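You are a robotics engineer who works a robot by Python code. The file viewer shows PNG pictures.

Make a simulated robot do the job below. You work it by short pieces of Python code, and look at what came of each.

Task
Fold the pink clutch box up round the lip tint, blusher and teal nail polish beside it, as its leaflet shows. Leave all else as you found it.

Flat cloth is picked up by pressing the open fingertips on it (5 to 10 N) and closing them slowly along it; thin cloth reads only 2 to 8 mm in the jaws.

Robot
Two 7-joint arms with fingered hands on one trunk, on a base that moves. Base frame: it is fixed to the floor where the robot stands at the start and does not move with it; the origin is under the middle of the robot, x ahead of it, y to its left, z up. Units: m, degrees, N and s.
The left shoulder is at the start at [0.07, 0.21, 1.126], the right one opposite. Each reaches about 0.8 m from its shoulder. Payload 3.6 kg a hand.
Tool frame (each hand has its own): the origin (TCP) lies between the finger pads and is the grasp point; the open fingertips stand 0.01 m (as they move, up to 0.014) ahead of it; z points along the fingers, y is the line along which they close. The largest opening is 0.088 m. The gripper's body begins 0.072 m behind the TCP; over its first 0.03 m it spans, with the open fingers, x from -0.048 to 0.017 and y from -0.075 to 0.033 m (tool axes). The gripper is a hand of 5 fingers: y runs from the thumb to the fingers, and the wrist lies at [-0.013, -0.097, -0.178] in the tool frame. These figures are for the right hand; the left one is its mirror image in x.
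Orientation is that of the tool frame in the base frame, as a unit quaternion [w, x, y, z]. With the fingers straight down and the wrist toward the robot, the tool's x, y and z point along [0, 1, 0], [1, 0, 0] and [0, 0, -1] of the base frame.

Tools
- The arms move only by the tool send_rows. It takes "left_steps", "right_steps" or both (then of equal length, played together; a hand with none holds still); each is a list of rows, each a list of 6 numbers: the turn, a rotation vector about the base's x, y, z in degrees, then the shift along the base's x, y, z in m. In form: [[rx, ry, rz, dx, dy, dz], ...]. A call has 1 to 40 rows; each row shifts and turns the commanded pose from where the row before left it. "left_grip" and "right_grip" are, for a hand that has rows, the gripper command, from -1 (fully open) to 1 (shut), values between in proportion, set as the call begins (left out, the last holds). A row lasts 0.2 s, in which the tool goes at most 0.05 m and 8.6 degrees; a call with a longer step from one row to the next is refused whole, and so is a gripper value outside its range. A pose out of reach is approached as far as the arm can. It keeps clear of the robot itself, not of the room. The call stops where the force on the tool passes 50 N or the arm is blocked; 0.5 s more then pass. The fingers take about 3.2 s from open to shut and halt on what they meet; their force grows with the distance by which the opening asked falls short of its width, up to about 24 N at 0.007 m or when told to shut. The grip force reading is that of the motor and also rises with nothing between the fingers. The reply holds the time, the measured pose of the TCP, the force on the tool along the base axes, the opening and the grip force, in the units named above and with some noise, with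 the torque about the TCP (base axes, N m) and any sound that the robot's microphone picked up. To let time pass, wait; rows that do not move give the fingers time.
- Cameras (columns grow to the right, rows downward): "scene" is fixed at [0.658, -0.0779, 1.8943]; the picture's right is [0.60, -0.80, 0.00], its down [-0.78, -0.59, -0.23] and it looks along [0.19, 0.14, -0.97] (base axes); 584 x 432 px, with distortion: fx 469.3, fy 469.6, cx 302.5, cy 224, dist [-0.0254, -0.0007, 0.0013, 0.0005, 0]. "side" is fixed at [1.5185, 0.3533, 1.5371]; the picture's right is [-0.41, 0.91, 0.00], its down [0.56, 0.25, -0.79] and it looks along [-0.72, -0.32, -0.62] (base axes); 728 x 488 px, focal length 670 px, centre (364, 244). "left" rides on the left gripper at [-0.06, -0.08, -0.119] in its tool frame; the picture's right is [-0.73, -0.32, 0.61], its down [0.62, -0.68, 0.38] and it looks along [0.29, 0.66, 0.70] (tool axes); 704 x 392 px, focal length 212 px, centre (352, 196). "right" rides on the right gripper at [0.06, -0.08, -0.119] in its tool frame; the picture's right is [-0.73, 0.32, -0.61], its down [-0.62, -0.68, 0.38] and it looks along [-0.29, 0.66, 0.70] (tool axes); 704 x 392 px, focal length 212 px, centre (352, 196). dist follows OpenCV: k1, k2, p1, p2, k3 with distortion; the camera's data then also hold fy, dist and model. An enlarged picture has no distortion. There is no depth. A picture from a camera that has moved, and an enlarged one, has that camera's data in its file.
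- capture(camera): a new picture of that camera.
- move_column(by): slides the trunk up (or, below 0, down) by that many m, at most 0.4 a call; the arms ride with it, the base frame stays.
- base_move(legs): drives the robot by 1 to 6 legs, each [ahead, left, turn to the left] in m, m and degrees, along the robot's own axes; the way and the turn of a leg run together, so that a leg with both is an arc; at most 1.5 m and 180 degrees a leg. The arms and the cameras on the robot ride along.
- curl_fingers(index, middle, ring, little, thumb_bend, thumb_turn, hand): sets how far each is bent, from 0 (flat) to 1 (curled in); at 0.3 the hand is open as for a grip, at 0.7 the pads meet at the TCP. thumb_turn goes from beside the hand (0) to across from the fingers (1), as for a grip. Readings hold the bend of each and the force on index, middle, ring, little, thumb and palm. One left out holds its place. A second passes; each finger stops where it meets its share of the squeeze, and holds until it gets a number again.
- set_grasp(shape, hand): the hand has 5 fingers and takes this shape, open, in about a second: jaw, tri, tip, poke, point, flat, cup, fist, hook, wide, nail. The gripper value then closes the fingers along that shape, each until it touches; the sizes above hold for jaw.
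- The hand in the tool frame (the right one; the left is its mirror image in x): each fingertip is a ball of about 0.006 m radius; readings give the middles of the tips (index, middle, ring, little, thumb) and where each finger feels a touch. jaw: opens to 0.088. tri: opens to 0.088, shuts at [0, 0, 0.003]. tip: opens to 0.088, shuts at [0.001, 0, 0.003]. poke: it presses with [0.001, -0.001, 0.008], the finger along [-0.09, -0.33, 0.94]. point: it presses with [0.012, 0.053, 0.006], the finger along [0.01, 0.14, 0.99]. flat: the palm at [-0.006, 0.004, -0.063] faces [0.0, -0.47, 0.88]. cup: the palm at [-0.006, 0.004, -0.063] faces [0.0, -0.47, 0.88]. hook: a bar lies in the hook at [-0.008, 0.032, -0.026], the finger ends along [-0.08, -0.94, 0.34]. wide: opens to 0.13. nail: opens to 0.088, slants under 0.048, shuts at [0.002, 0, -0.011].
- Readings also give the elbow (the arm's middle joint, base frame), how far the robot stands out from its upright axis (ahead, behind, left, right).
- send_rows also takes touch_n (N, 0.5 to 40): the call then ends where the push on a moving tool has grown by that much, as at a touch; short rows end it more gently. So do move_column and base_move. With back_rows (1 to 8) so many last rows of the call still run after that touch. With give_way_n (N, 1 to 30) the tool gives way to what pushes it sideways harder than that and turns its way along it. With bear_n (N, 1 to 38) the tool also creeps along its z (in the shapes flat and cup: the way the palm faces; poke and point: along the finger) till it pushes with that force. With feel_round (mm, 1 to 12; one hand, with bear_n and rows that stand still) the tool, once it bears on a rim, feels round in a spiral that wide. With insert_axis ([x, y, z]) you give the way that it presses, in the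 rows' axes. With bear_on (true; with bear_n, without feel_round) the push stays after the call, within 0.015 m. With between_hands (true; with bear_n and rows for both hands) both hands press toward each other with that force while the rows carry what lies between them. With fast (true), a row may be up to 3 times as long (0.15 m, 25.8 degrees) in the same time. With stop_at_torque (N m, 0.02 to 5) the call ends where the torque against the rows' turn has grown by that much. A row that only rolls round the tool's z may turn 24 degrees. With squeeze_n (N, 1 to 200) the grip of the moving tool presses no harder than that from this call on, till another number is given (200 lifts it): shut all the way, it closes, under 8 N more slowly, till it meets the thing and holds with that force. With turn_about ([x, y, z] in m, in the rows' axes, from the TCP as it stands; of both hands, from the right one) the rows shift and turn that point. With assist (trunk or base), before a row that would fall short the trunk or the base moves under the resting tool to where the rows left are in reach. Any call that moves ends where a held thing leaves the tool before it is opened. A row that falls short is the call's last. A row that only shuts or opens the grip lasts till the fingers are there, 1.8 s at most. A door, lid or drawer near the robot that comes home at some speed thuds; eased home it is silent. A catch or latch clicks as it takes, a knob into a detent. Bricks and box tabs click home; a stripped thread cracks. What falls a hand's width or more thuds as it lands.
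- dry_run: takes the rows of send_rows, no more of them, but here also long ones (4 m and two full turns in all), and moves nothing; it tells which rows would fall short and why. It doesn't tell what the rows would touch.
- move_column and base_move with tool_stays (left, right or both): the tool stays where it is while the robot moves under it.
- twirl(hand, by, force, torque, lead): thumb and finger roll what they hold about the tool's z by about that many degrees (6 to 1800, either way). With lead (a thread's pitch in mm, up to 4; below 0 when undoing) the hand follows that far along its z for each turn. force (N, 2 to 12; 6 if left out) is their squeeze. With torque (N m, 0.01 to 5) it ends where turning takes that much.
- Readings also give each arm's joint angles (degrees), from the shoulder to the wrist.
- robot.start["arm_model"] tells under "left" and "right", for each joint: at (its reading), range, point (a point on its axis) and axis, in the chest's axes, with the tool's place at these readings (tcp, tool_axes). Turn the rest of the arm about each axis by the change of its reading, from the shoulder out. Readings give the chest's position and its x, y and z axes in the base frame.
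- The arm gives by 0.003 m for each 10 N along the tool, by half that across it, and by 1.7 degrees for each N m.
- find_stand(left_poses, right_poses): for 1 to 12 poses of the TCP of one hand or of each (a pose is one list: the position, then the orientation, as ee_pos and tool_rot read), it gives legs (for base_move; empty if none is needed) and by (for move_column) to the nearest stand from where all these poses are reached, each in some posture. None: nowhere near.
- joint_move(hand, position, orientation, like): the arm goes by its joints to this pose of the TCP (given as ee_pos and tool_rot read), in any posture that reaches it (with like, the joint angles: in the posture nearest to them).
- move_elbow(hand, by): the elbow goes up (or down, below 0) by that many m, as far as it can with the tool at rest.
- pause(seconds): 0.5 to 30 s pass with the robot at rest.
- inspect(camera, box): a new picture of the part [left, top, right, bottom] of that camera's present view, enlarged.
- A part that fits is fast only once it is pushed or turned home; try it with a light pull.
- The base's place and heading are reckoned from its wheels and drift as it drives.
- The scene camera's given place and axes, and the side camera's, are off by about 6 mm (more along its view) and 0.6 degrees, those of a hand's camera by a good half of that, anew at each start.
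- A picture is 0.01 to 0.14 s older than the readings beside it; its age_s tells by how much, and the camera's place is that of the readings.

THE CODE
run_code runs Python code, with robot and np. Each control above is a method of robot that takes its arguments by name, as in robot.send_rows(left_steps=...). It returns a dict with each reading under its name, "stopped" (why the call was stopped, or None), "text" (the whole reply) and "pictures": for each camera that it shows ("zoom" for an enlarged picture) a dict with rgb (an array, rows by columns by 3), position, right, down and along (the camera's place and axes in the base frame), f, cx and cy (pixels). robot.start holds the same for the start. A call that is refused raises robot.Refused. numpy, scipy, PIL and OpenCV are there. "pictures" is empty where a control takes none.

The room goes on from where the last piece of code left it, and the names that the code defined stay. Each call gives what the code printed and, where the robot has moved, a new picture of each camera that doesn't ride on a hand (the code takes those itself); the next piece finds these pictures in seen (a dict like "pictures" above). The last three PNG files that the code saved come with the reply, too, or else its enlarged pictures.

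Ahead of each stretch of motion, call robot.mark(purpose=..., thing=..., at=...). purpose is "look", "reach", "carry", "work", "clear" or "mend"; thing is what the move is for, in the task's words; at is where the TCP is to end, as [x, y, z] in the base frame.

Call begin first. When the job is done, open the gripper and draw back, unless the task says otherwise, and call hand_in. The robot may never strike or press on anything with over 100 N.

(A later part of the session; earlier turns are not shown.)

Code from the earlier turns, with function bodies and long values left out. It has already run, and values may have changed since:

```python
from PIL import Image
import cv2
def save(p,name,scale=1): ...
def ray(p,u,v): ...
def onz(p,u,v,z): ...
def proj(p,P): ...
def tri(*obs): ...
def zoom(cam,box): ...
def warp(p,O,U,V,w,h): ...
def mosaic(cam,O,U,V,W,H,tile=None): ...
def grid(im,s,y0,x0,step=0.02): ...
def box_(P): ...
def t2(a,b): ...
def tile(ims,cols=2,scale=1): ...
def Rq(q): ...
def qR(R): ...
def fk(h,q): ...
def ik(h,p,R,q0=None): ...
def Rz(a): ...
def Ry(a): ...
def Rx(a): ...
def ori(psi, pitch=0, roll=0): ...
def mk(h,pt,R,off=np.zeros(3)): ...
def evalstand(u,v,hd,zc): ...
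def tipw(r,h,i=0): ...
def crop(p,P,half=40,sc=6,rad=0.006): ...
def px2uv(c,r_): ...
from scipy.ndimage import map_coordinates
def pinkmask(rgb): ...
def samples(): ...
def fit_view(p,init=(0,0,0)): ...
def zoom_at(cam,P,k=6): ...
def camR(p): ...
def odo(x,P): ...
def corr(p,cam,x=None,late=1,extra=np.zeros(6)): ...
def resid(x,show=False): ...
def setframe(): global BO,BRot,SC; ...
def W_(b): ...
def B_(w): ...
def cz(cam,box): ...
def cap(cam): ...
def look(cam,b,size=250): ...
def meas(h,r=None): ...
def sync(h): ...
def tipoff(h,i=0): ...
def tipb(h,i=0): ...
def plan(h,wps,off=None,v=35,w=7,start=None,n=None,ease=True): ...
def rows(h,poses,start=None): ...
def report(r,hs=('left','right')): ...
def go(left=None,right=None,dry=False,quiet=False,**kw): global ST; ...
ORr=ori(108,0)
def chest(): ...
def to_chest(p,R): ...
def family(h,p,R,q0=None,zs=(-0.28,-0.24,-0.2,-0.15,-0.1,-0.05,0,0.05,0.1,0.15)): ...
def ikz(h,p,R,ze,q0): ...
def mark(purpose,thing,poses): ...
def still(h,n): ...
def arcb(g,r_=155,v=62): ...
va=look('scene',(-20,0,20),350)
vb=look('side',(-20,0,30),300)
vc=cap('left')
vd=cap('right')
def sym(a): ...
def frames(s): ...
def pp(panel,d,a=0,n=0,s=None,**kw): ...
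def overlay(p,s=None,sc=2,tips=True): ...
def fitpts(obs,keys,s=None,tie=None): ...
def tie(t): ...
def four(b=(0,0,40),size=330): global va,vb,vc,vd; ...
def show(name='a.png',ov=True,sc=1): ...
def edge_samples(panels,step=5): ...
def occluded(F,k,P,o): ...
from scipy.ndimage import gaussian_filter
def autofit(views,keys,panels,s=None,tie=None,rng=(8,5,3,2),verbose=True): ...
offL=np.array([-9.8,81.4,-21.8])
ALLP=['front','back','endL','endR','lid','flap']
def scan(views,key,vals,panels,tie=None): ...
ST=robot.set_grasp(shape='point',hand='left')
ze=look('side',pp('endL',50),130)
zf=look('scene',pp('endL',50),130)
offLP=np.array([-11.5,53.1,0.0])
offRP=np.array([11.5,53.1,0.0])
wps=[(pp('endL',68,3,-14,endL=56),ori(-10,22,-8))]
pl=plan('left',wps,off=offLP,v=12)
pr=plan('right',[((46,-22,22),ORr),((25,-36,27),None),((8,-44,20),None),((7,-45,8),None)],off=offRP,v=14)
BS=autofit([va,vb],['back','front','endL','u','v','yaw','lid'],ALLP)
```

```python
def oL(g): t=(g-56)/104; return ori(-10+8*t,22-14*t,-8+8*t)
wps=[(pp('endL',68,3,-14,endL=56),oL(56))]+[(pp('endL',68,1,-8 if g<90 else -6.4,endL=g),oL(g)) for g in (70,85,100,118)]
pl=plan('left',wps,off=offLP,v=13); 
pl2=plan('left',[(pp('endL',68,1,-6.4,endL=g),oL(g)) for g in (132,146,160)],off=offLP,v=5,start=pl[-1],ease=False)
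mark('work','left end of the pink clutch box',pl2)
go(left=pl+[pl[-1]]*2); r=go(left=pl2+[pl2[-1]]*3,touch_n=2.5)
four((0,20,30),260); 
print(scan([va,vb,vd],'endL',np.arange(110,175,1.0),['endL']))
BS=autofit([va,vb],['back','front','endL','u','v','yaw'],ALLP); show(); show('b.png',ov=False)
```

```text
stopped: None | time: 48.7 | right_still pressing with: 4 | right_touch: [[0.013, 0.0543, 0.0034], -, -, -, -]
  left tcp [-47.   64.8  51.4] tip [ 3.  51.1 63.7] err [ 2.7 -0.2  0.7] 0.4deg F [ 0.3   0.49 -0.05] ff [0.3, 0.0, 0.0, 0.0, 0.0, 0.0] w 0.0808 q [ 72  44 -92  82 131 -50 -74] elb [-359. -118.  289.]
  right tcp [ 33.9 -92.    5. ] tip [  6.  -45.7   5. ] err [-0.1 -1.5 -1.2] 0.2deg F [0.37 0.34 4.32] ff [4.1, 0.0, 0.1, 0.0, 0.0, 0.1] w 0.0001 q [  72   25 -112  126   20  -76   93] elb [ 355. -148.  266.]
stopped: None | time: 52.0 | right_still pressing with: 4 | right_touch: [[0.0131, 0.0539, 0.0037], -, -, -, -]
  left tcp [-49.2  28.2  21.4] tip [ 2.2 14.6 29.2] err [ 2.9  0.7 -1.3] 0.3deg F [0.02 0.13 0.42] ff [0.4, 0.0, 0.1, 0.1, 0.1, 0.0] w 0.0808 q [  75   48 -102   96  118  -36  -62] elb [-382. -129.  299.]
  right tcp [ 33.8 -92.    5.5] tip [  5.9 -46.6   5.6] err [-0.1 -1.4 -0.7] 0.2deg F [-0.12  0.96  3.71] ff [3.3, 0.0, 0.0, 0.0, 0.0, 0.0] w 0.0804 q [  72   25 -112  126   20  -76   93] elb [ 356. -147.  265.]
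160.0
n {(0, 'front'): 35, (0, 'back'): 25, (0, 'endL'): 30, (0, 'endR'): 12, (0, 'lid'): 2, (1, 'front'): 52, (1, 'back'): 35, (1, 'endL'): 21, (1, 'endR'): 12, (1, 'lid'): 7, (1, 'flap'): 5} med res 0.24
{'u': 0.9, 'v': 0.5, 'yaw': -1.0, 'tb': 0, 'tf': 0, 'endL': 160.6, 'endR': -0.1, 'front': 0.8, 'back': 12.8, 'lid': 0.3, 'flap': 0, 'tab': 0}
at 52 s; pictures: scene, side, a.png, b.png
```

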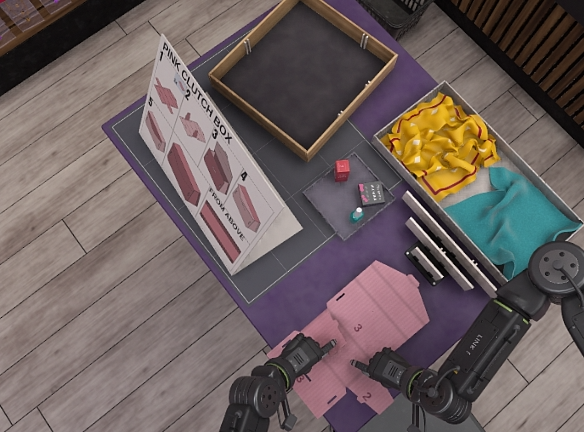

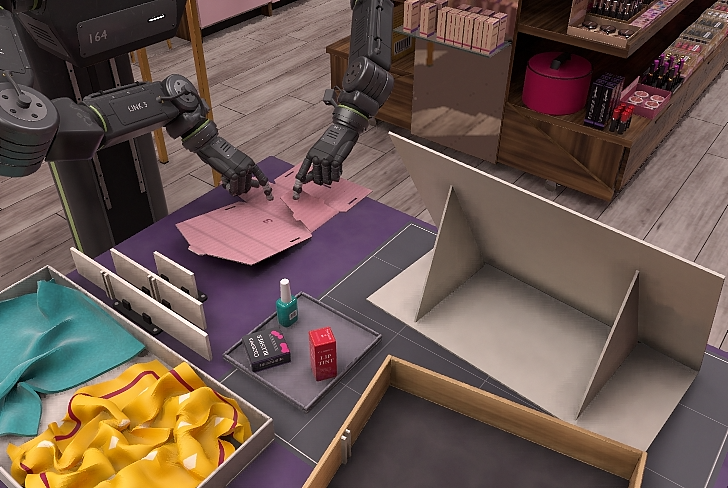

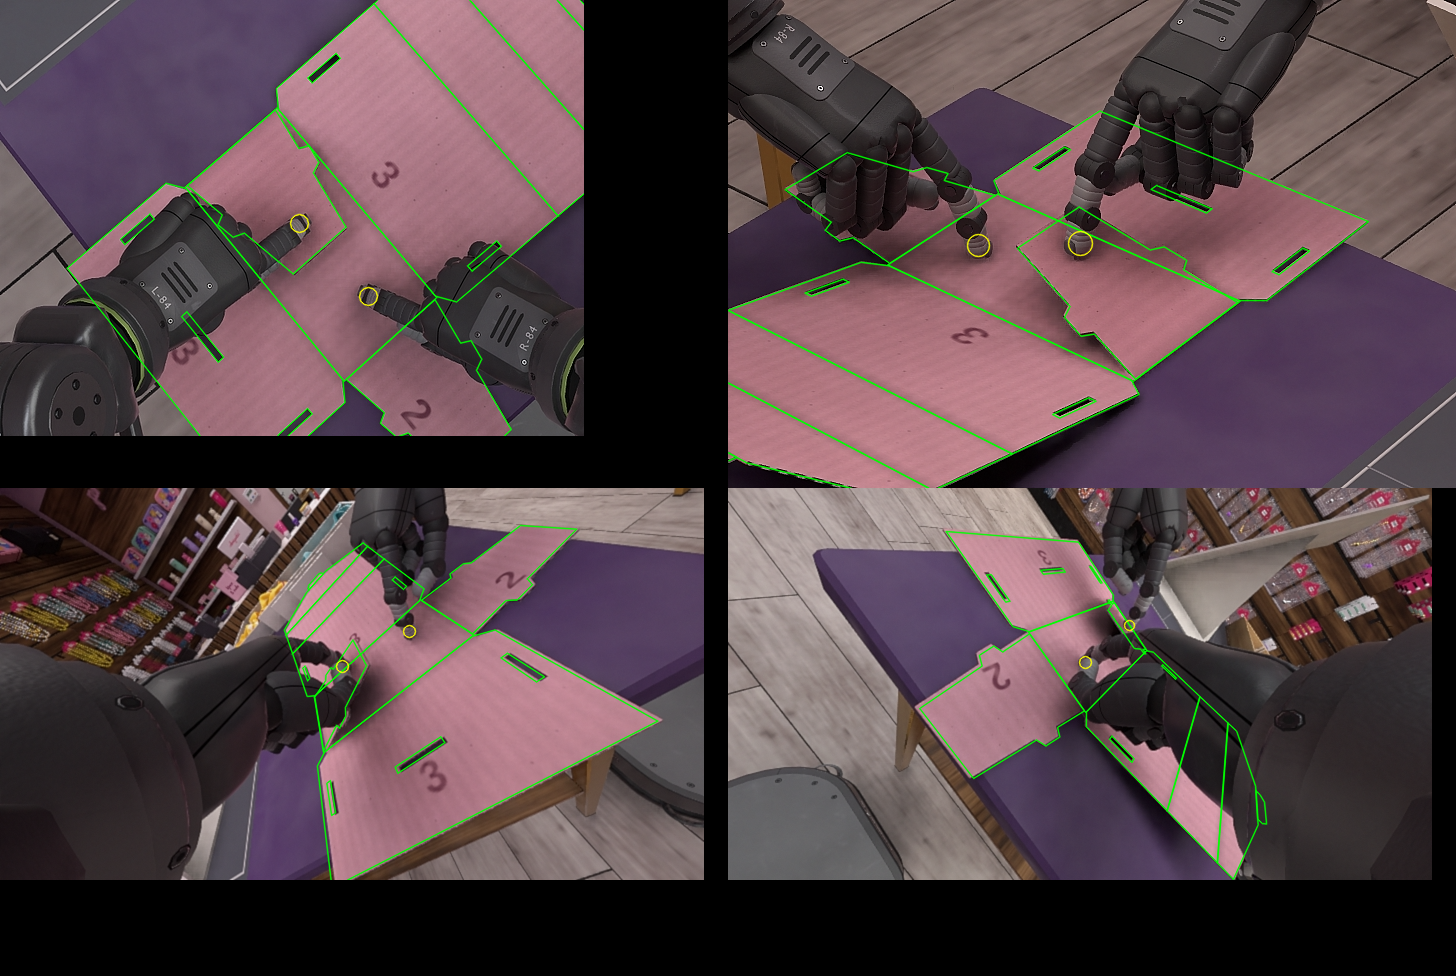

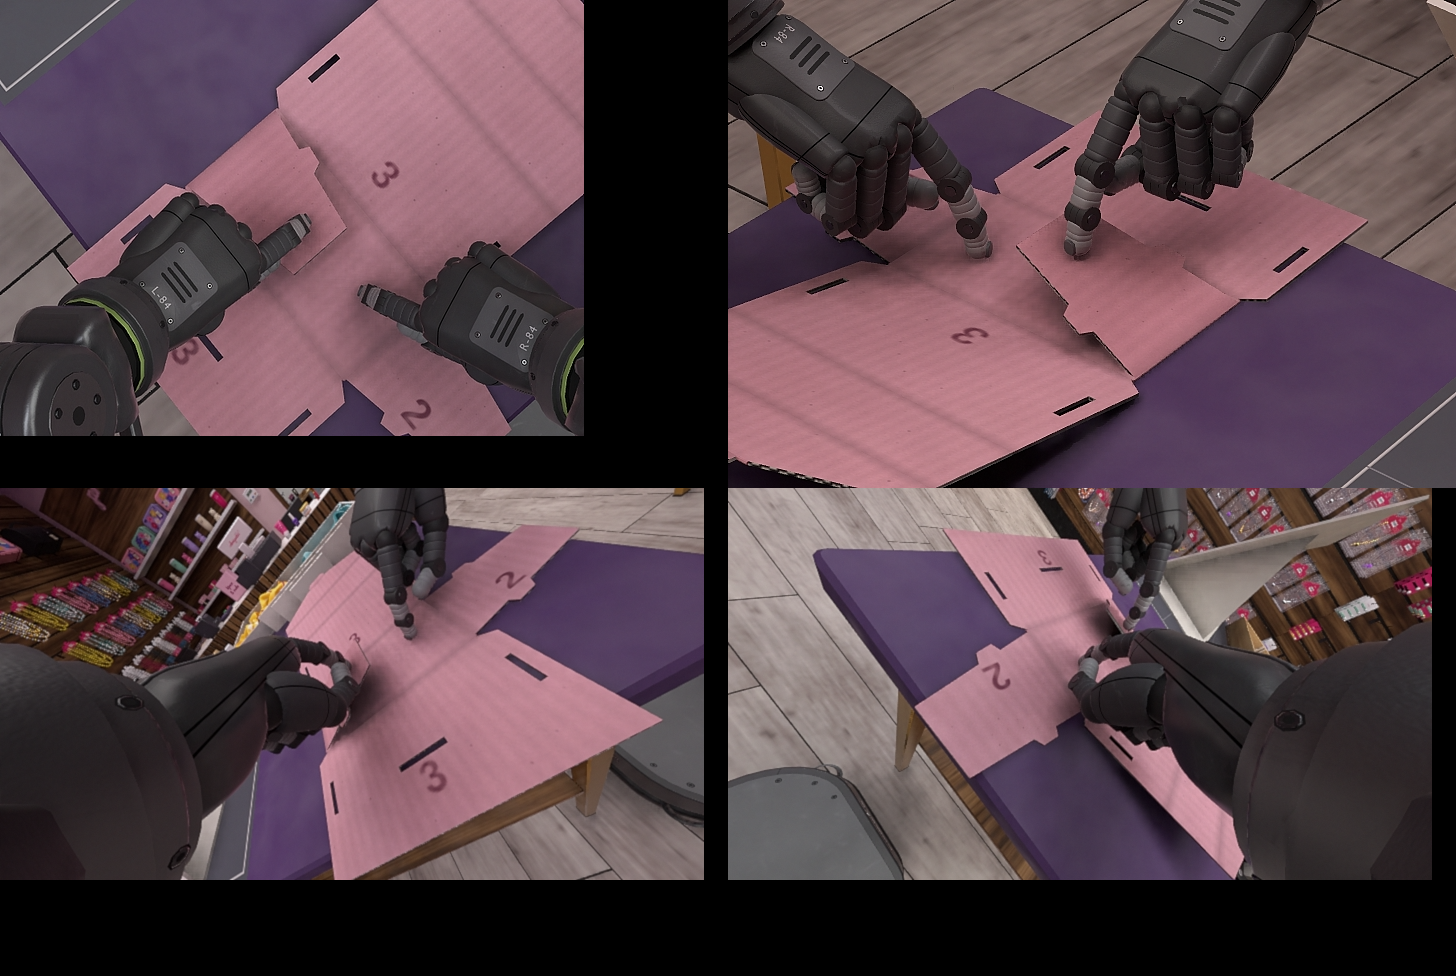

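```python
pl=plan('left',[(pp('endL',68,1,-6.4 if g>95 else -8,endL=g),oL(g)) for g in (145,130,115,100,88,76)],off=offLP,v=12)
mark('work','left end of the pink clutch box',pl)
go(left=pl)
def measure_end(k,lo=50,hi=125):
    global BS,ze,zf
    four((0,0,30),320); ze=look('side',pp(k,45,**{k:90}),130); zf=look('scene',pp(k,45,**{k:90}),130)
    print(scan([va,vb,ze,zf],k,np.arange(lo,hi,0.5),[k]))
    BS=autofit([va,vb],['back','front','u','v','yaw'],['front','back','lid','flap'])
    tile([overlay(p,sc=1) for p in (ze,zf,vc,vd)]).save('a.png'); tile([ze,zf,va,vb]).save('b.png')
measure_end('endL')
```

```text
stopped: None | time: 54.5 | right_still pressing with: 4 | right_touch: [[0.0129, 0.0541, 0.0042], -, -, -, -]
  left tcp [-44.2 116.2  45. ] tip [ 3.5 99.4 64.2] err [ 2.3 -0.6 -1.1] 0.1deg F [-0.06  0.29 -0.2 ] ff [0.0, 0.0, 0.0, 0.1, 0.0, 0.0] w 0.0 q [ 70  31 -88  54 141 -67 -88] elb [-301.  -91.  269.]
  right tcp [ 33.9 -92.1   5.3] tip [  6.1 -45.6   4.9] err [-0.1 -1.6 -0.9] 0.2deg F [-0.62  0.48  3.8 ] ff [3.6, 0.0, 0.0, 0.1, 0.1, 0.0] w 0.0804 q [  72   25 -112  126   20  -76   93] elb [ 356. -147.  265.]
84.5
n {(0, 'front'): 70, (0, 'back'): 26, (0, 'lid'): 12, (0, 'flap'): 16, (1, 'front'): 52, (1, 'back'): 36, (1, 'lid'): 18, (1, 'flap'): 30} med res 0.03
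{'u': 0.8, 'v': 0.6, 'yaw': -1.0, 'tb': 0, 'tf': 0, 'endL': 84.5, 'endR': -0.1, 'front': 0.8, 'back': 12.8, 'lid': 0.3, 'flap': 0, 'tab': 0}
at 55 s; pictures: scene, side, a.png, b.png
```

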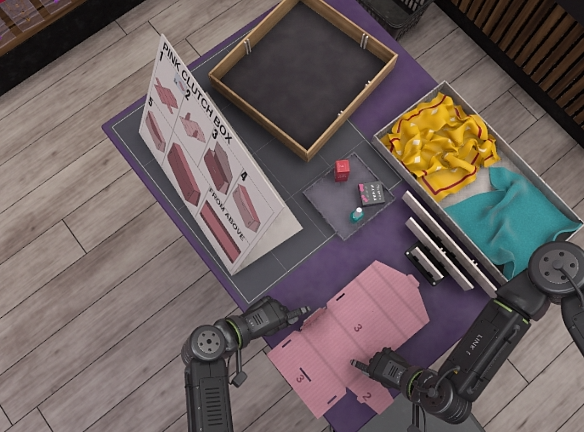

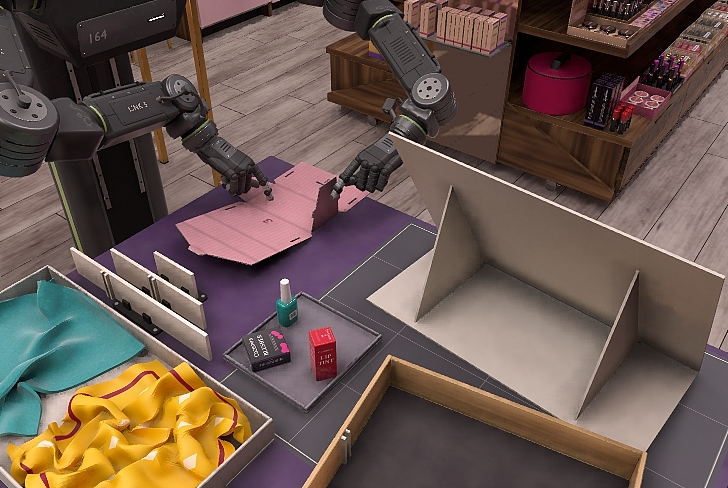

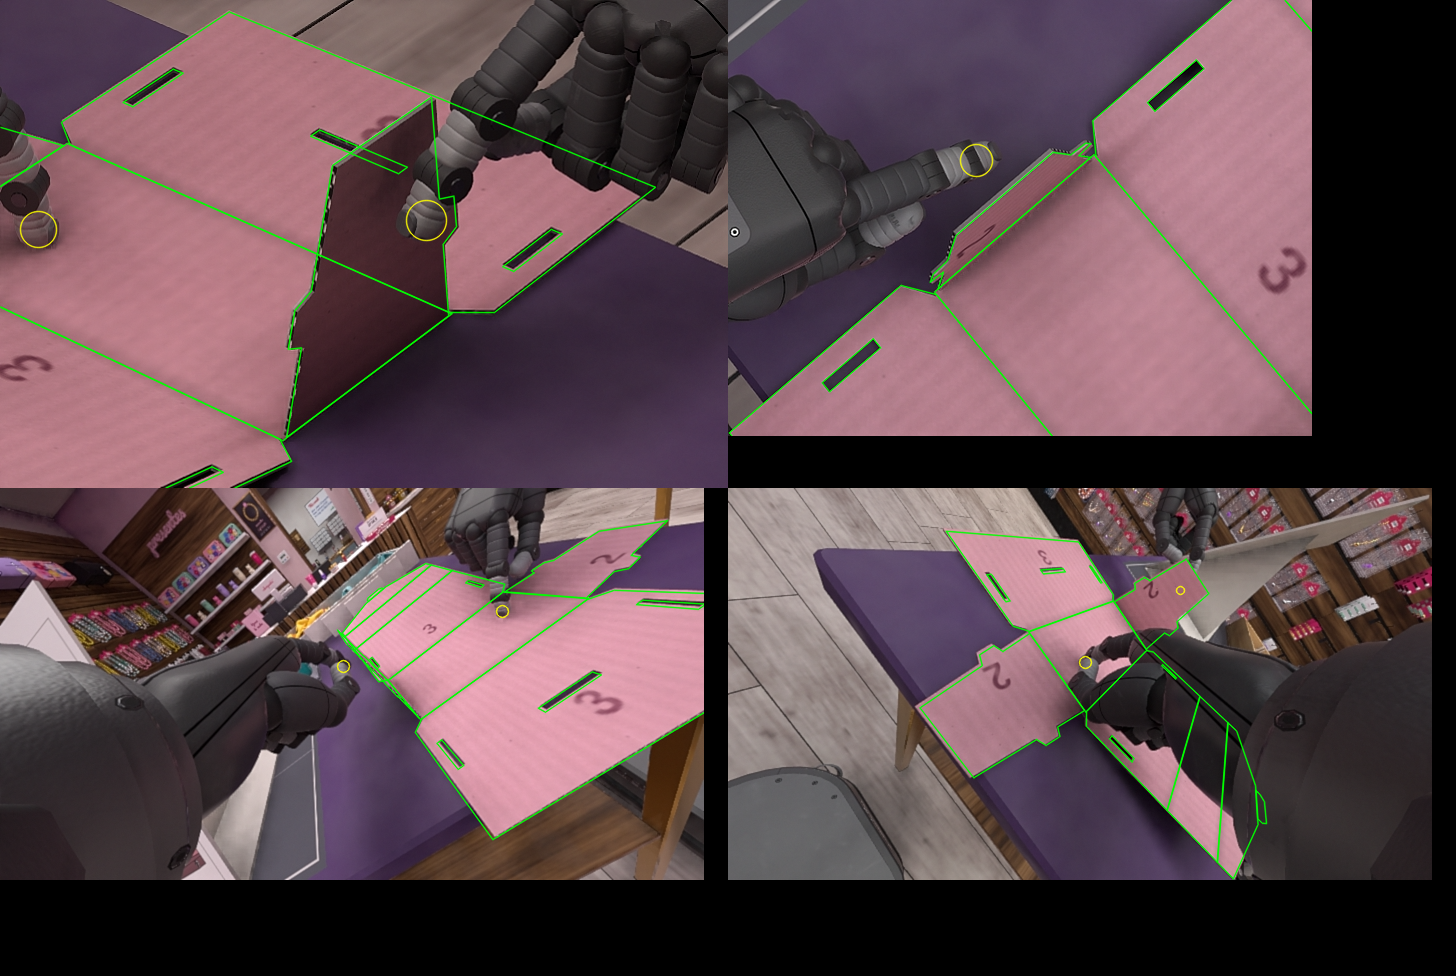

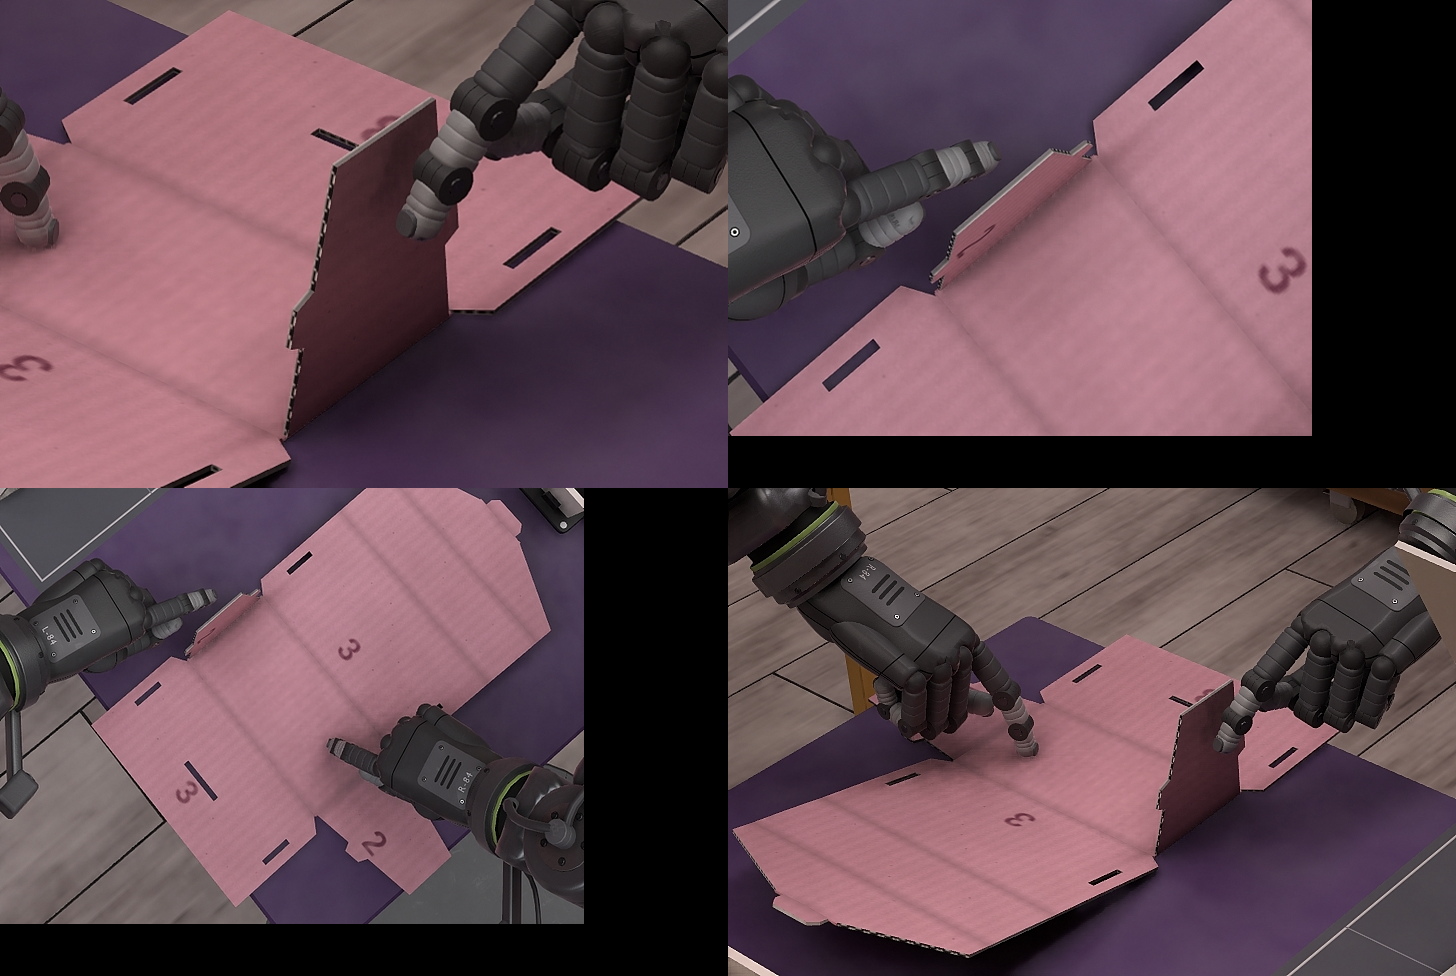

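```python
def boxpt(b,s=None): s=s or BS; return np.array([s['u'],s['v'],0])+Rz(s['yaw'])@np.asarray(b,float)
def rect(cam,c,wu,wv,res=0.05,size=100):
    p=look(cam,boxpt(c),size); Rb=BRot@Rz(BS['yaw'])
    im,_=warp(dict(p,cx=p['cx']-0.5,cy=p['cy']-0.5),W_(boxpt(np.array(c)+[wu/2,wv/2,0])),-Rb[:,1]*res/1000,-Rb[:,0]*res/1000,int(wv/res),int(wu/res))
    im=im.copy()
    for v_ in range(int(np.ceil(c[1]-wv/2)),int(c[1]+wv/2)+1):
        x=int(round((c[1]+wv/2-v_)/res)); cv2.line(im,(x,0),(x,14 if v_%5 else 30),(255,255,0),1)
        if v_%5==0: cv2.putText(im,str(v_),(x-10,44),0,0.4,(255,255,0))
    return im
def prof(im,c,wv,res,r0,r1): return c+wv/2-np.arange(im.shape[1])*res, im[r0:r1].astype(float).mean(0)
def slot_v(sg):
    im=rect('scene',(-77,sg*75,2.0),30,20); v_,pr=prof(im,sg*75,20,0.05,200,400); r_=pr[:,0]; m=r_<(np.median(r_)+r_[180:220].mean())/2; return v_[m].min(),v_[m].max(),im
def top_v(sg,c=None):
    c=sg*78 if c is None else c
    im=rect('scene',(0,c,86.7),30,36); v_,pr=prof(im,c,36,0.05,150,500); g=pr[:,1]-0.5*pr[:,0]-0.1*pr[:,2]; j=np.argmax(g); lo=j;hi=j; bl=np.percentile(g,60); th=(g[j]+bl)/2
    while g[lo]>th: lo-=1
    while g[hi]>th: hi+=1
    return v_[hi],v_[lo],im
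a1=slot_v(1);a2=slot_v(-1);a3=top_v(1); print(a1[:2],a2[:2],a3[:2])
Image.fromarray(np.hstack([a1[2],a2[2],a3[2]])).save('a.png')
```

```text
(np.float64(72.85), np.float64(85.0)) (np.float64(-84.95), np.float64(-72.9)) (np.float64(83.3), np.float64(85.15))
at 55 s; pictures: a.png
```

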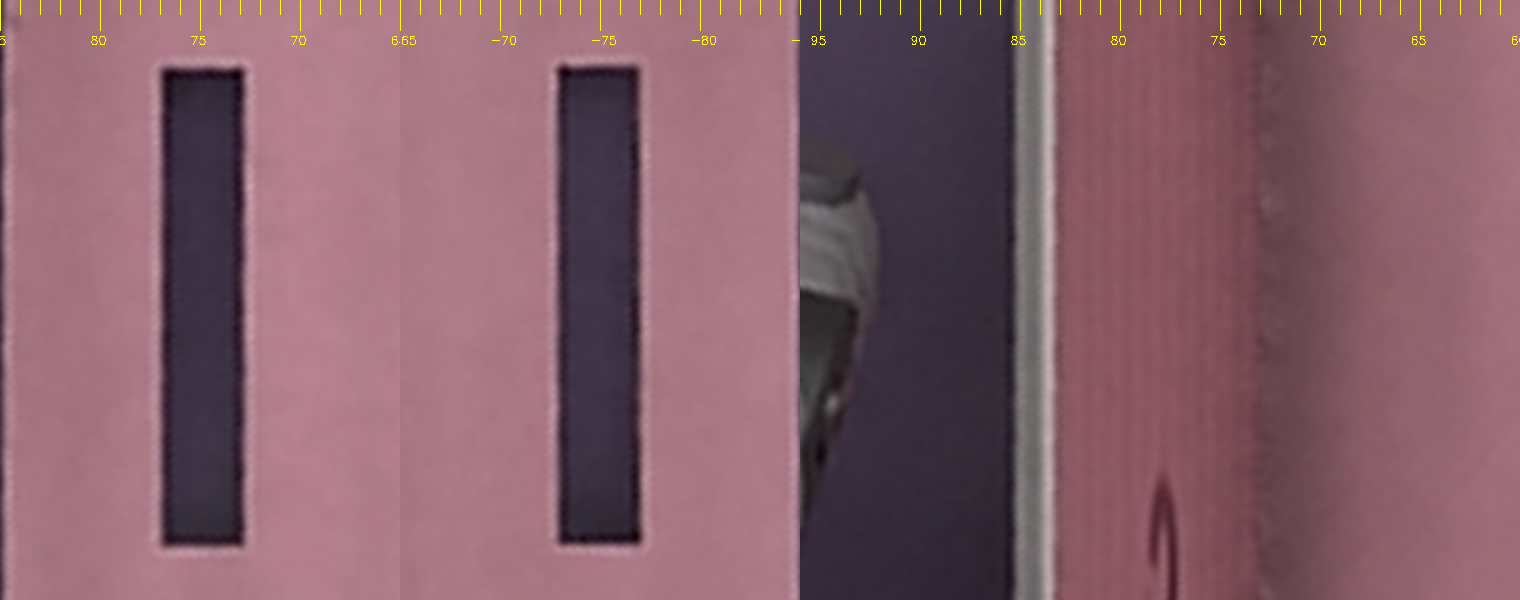

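```python
pl=plan('left',[(pp('endL',68,1,-6.4,endL=g),oL(min(g,160))) for g in (90,105,120,135,150,161,170.4)],off=offLP,v=13)
mark('work','left end of the pink clutch box',pl)
go(left=pl)
vb=look('side',(0,30,20),160); va=look('scene',(0,30,20),200)
print(scan([vb],'endL',np.arange(160,180,0.25),['endL'])); BS=autofit([vb],['endL'],['endL'],rng=(3,2))
Image.fromarray(overlay(vb)).save('a.png')
```

```text
stopped: None | time: 57.0 | right_still pressing with: 4 | right_touch: [[0.0132, 0.0538, 0.0036], -, -, -, -]
  left tcp [-50.4  21.7  11.4] tip [ 0.6  7.4 18.8] err [ 1.8 -1.5  0.4] 0.2deg F [0.17 1.57 0.3 ] ff [0.3, 0.0, 0.1, 0.0, 0.0, 0.1] w 0.0805 q [  73   48 -101   96  118  -36  -62] elb [-380. -127.  293.]
  right tcp [ 33.9 -92.    5.3] tip [  6.2 -46.7   5. ] err [-0.1 -1.5 -0.9] 0.3deg F [1.01 0.53 3.8 ] ff [3.8, 0.0, 0.0, 0.0, 0.0, 0.0] w 0.0001 q [  72   25 -112  126   20  -76   93] elb [ 358. -148.  265.]
169.5
n {(0, 'endL'): 21} med res 0.24
{'u': 0.8, 'v': 0.6, 'yaw': -1.0, 'tb': 0, 'tf': 0, 'endL': 170.5, 'endR': -0.1, 'front': 0.8, 'back': 12.8, 'lid': 0.3, 'flap': 0, 'tab': 0}
at 57 s; pictures: scene, side, a.png
```

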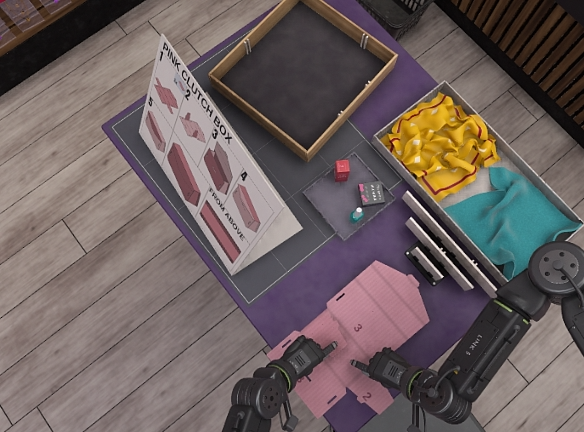

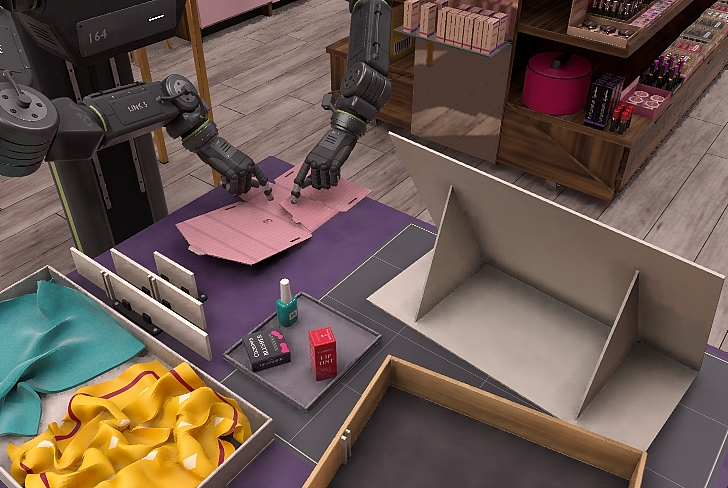

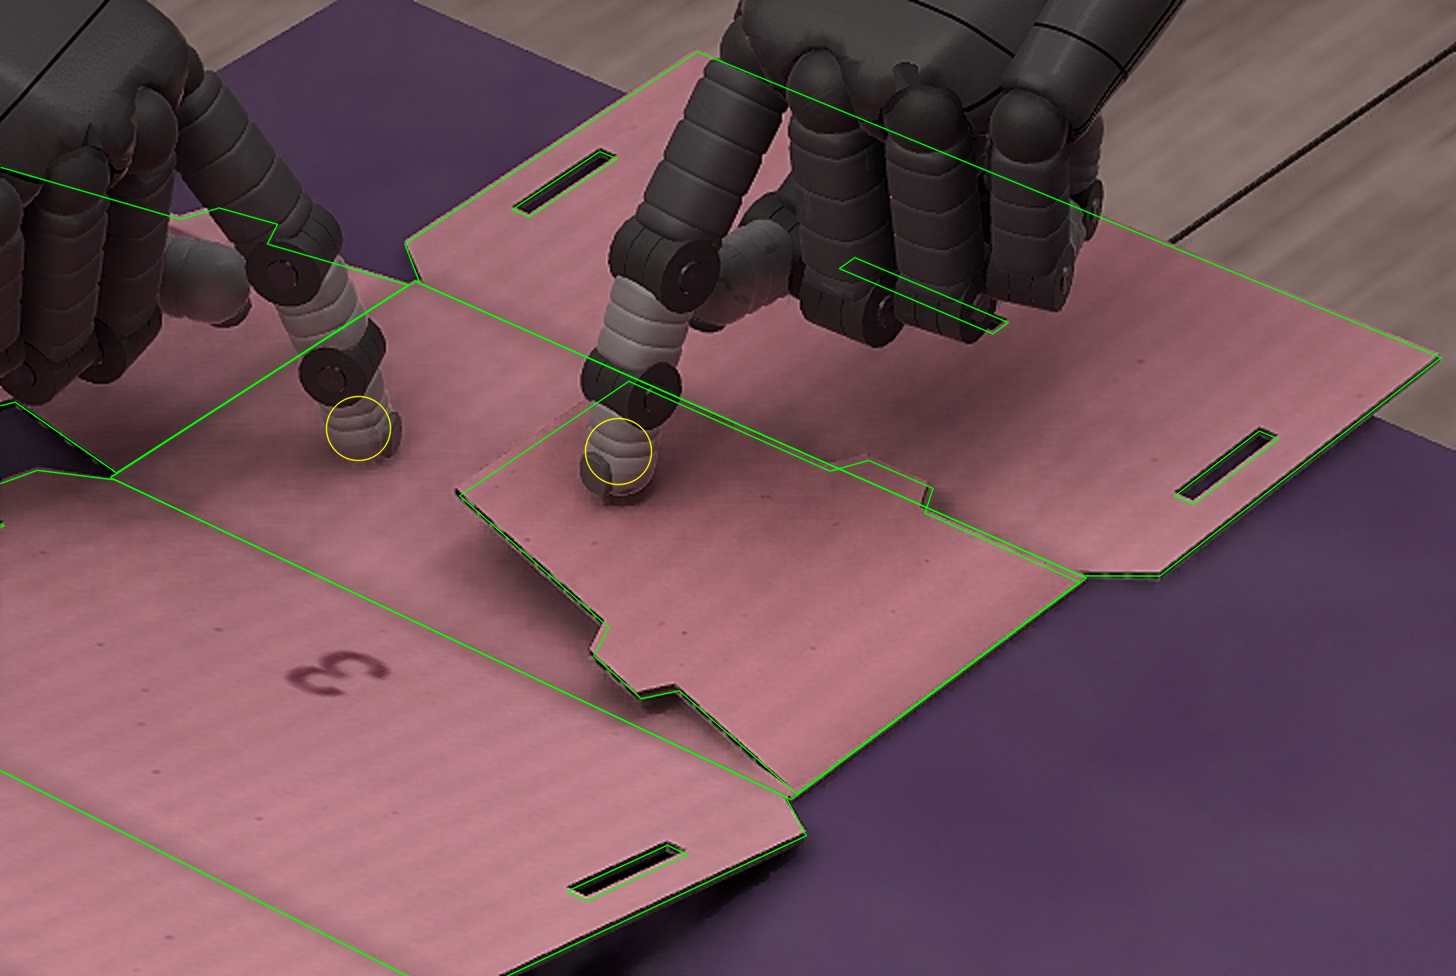

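```python
pl=plan('left',[(pp('endL',68,1,-6.4,endL=g),oL(min(g,160))) for g in (158,145,130,115,100)]+[(pp('endL',72,3,-8,endL=90),oL(95)),(pp('endL',84,6,-9,endL=85),oL(100))],off=offLP,v=12)
mark('clear','left end of the pink clutch box',pl)
go(left=pl); measure_end('endL'); a3=top_v(1); print(a3[:2]); Image.fromarray(a3[2]).save('a.png')
```

```text
stopped: None | time: 59.7 | right_still pressing with: 4 | right_touch: [[0.0128, 0.0548, 0.0044], -, -, -, -]
  left tcp [-51.9 108.9  67.1] tip [-3.6 91.9 82.7] err [ 1.2  0.5 -1. ] 0.3deg F [-0.01 -0.41 -0.1 ] ff [0.0, 0.0, 0.0, 0.1, 0.0, 0.0] w 0.0805 q [ 72  37 -88  66 136 -62 -80] elb [-328. -101.  285.]
  right tcp [ 34.  -92.2   5. ] tip [  5.3 -45.7   5.9] err [ 0.  -1.6 -1.2] 0.2deg F [0.2  0.96 2.5 ] ff [2.8, 0.0, 0.1, 0.1, 0.1, 0.0] w 0.0805 q [  72   25 -112  126   20  -76   93] elb [ 358. -148.  265.]
90.5
n {(0, 'front'): 70, (0, 'back'): 26, (0, 'lid'): 12, (0, 'flap'): 16, (1, 'front'): 66, (1, 'back'): 36, (1, 'lid'): 18, (1, 'flap'): 30} med res 0.02
{'u': 0.8, 'v': 0.5, 'yaw': -1.0, 'tb': 0, 'tf': 0, 'endL': 90.5, 'endR': -0.1, 'front': 0.8, 'back': 12.8, 'lid': 0.3, 'flap': 0, 'tab': 0}
(np.float64(74.85), np.float64(76.7))
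at 60 s; pictures: scene, side, b.png, a.png
```

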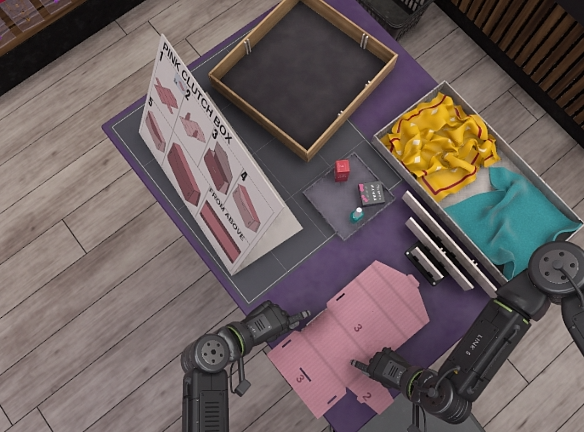

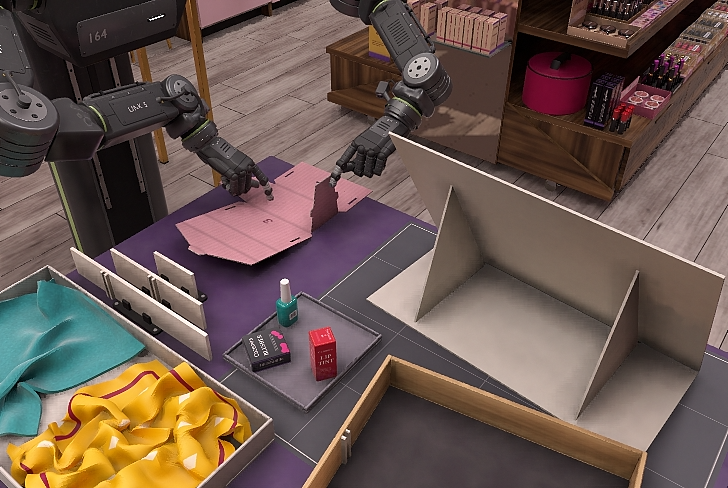

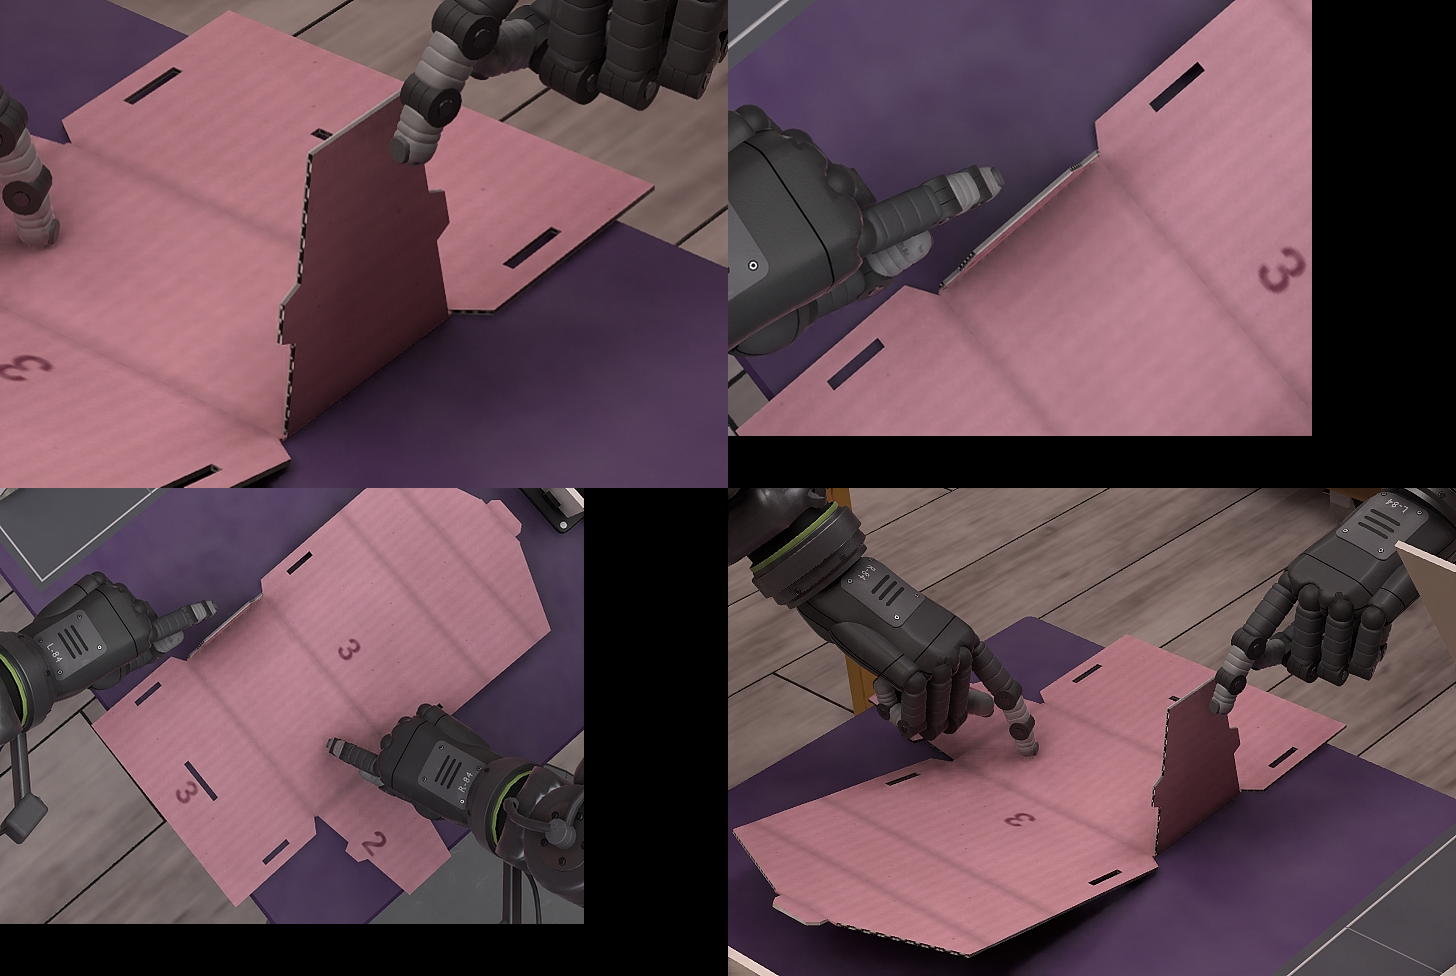

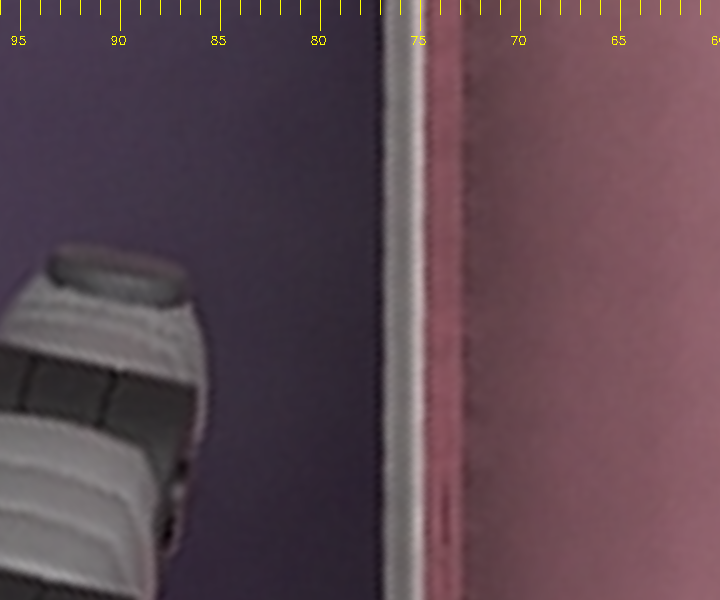

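```python
TH=1.9; HV=75.0
sync('left');sync('right')
SH=dict(BS,v=BS['v']-11)
def oR(g): return ori(110-2*min(g,160)/160,np.interp(g,[0,50,100,160],[36,34,22,8]))
def plan_endR(s,start=None,gmax=171.0):
    e=pp('endR',86,0,0,s=s,endR=0)
    wps=[((e[0],e[1]-6,-15),oR(0)),((e[0],max(e[1]+5,-167),-19),oR(0)),((e[0],max(e[1]+5,-167),-2),oR(0))]
    wps+=[(pp('endR',d,0,-6.5,s=s,endR=g),oR(g)) for g,d in [(12,78),(25,75),(40,72),(55,70),(70,68),(85,68),(100,68),(115,68),(130,68),(145,68),(158,68),(gmax,68)]]
    return plan('right',wps,off=offRP,v=12,start=start)
pr0=plan('right',[(tipb('right')+[0,-11,0],None)],v=4,ease=False)
pr1=plan('right',[((5,-75,40),ori(108,5)),((0,-150,45),ori(110,22)),((-2,-186,22),oR(0)),((-2,-190,0),oR(0))],off=offRP,start=pr0[-1],v=25)
pr2=plan_endR(SH,start=pr1[-1])
pl1=plan('left',[((-22,88,104),ori(0,12)),((-30,50,100),ori(12,4)),((-22,23,45),ori(20,0)),((-22,22,9),None)],off=offLP,n=len(pr1))
go(right=pr0+pr1,left=still('left',len(pr0))+pl1,dry=True); go(right=(pr0+pr1)[::2]+pr2,dry=True); print(len(pr1),len(pr2))
```

```text
12 rows: right hand would fall short: row 7, 8, 9, 10, 11, 12 (row 7: joint 3, 6 at its end (1 is at the shoulder); short by 0.019 m and 4.0 degrees; another posture of the arm reaches the last pose; with assist the robot looks for a place from which the rows are in reach)
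left fingertips at the last pose, as now bent (base frame): [[0.671, -0.123, 0.87], [0.611, -0.112, 0.918], [0.607, -0.099, 0.923], [0.606, -0.089, 0.926], [0.646, -0.13, 0.892]]
right fingertips at the last pose, as now bent (base frame): [[0.646, -0.334, 0.86], [0.675, -0.406, 0.865], [0.689, -0.408, 0.866], [0.699, -0.41, 0.869], [0.647, -0.368, 0.861]]
29 rows: right hand would fall short: row 4, 5, 6, 7, 8, 9, 10, 11, 12, 13, 14, 15, 16, 17, 18, 19, 20, 21, 22, 23 (row 4: joint 3, 6 at its end (1 is at the shoulder); short by 0.019 m and 4.0 degrees; another posture of the arm reaches the last pose; with assist the robot looks for a place from which the rows are in reach)
right fingertips at the last pose, as now bent (base frame): [[0.684, -0.167, 0.878], [0.71, -0.23, 0.918], [0.724, -0.231, 0.921], [0.734, -0.231, 0.925], [0.684, -0.197, 0.895]]
9 23
at 60 s; pictures: scene, side
```

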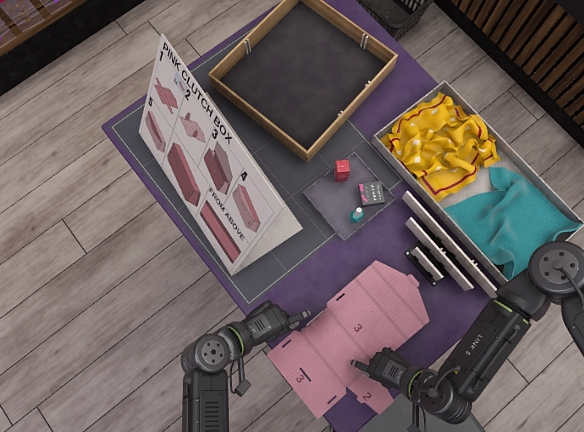

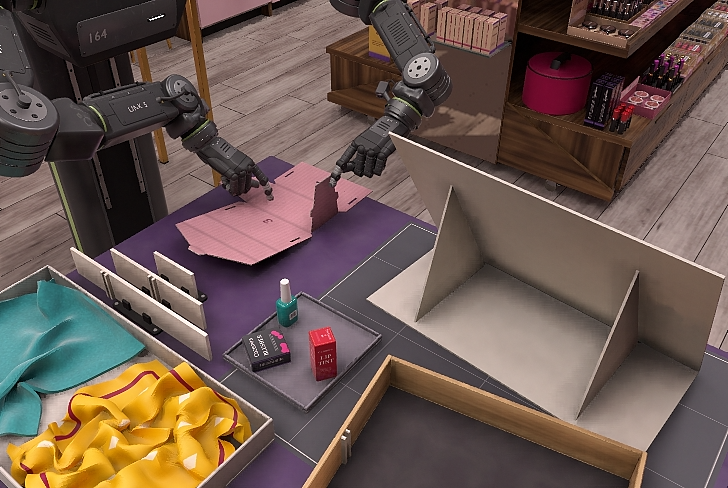

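```python
def dry(left=None,right=None):
    d={h:ps for h,ps in(('left',left),('right',right)) if ps}; n=max(len(p) for p in d.values())
    return ' / '.join(l for l in robot.dry_run(**{h+'_steps':rows(h,ps+[ps[-1]]*(n-len(ps))) for h,ps in d.items()})['text'].split('\n') if 'fingertips' not in l)[:230]
for psi in (125,140,155,170):
  for tl in (30,40):
    oR=lambda g:Rx(np.interp(g,[0,50,100,160],[tl,tl,22,5]))@ori(np.interp(g,[0,60,160],[psi,psi,125]),0)
    pr1=plan('right',[((5,-75,40),ori(118,0)),((0,-150,45),Rx(15)@ori(psi,0)),((-2,-186,22),oR(0)),((-2,-190,0),oR(0))],off=offRP,start=pr0[-1],v=25)
    pr2=plan_endR(SH,start=pr1[-1]); print(psi,tl,len(pr1),dry(right=pr1+pr2))
```

```text
125 30 9 right hand would fall short: row 5, 6, 7, 8 (row 5: joint 3, 4, 6 at its end (1 is at the shoulder); short by 0.018 m and 4.0 degrees; another posture of the arm reaches the last pose; with assist the robot looks for a place from 
125 40 11 right hand would fall short: row 5, 6, 7, 8, 9, 10 (row 5: joint 3, 4, 6 at its end (1 is at the shoulder); short by 0.011 m and 2.0 degrees; another posture of the arm reaches the last pose; with assist the robot looks for a plac
140 30 10 right hand would fall short: row 6, 7 (row 6: joint 4 at its end (1 is at the shoulder); short by 0.006 m and 2.0 degrees; another posture of the arm reaches the last pose; with assist the robot looks for a place from which the ro
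140 40 11 right hand would fall short: row 6, 7 (row 6: joint 4 at its end (1 is at the shoulder); short by 0.01 m and 5.0 degrees; another posture of the arm reaches the last pose; with assist the robot looks for a place from which the row
155 30 12 right hand would fall short: row 9 (row 9: joint 4 at its end (1 is at the shoulder); short by 0.007 m and 3.0 degrees; another posture of the arm reaches the last pose; with assist the robot looks for a place from which the rows 
155 40 13 right hand would fall short: row 9, 10 (row 9: joint 4 at its end (1 is at the shoulder); short by 0.008 m and 5.0 degrees; another posture of the arm reaches the last pose; with assist the robot looks for a place from which the r
170 30 14 every row is in reach
170 40 15 right hand would fall short: row 12 (row 12: joint 4 at its end (1 is at the shoulder); short by 0.005 m and 3.0 degrees; another posture of the arm reaches the last pose; with assist the robot looks for a place from which the row
at 60 s; pictures: scene, side
```

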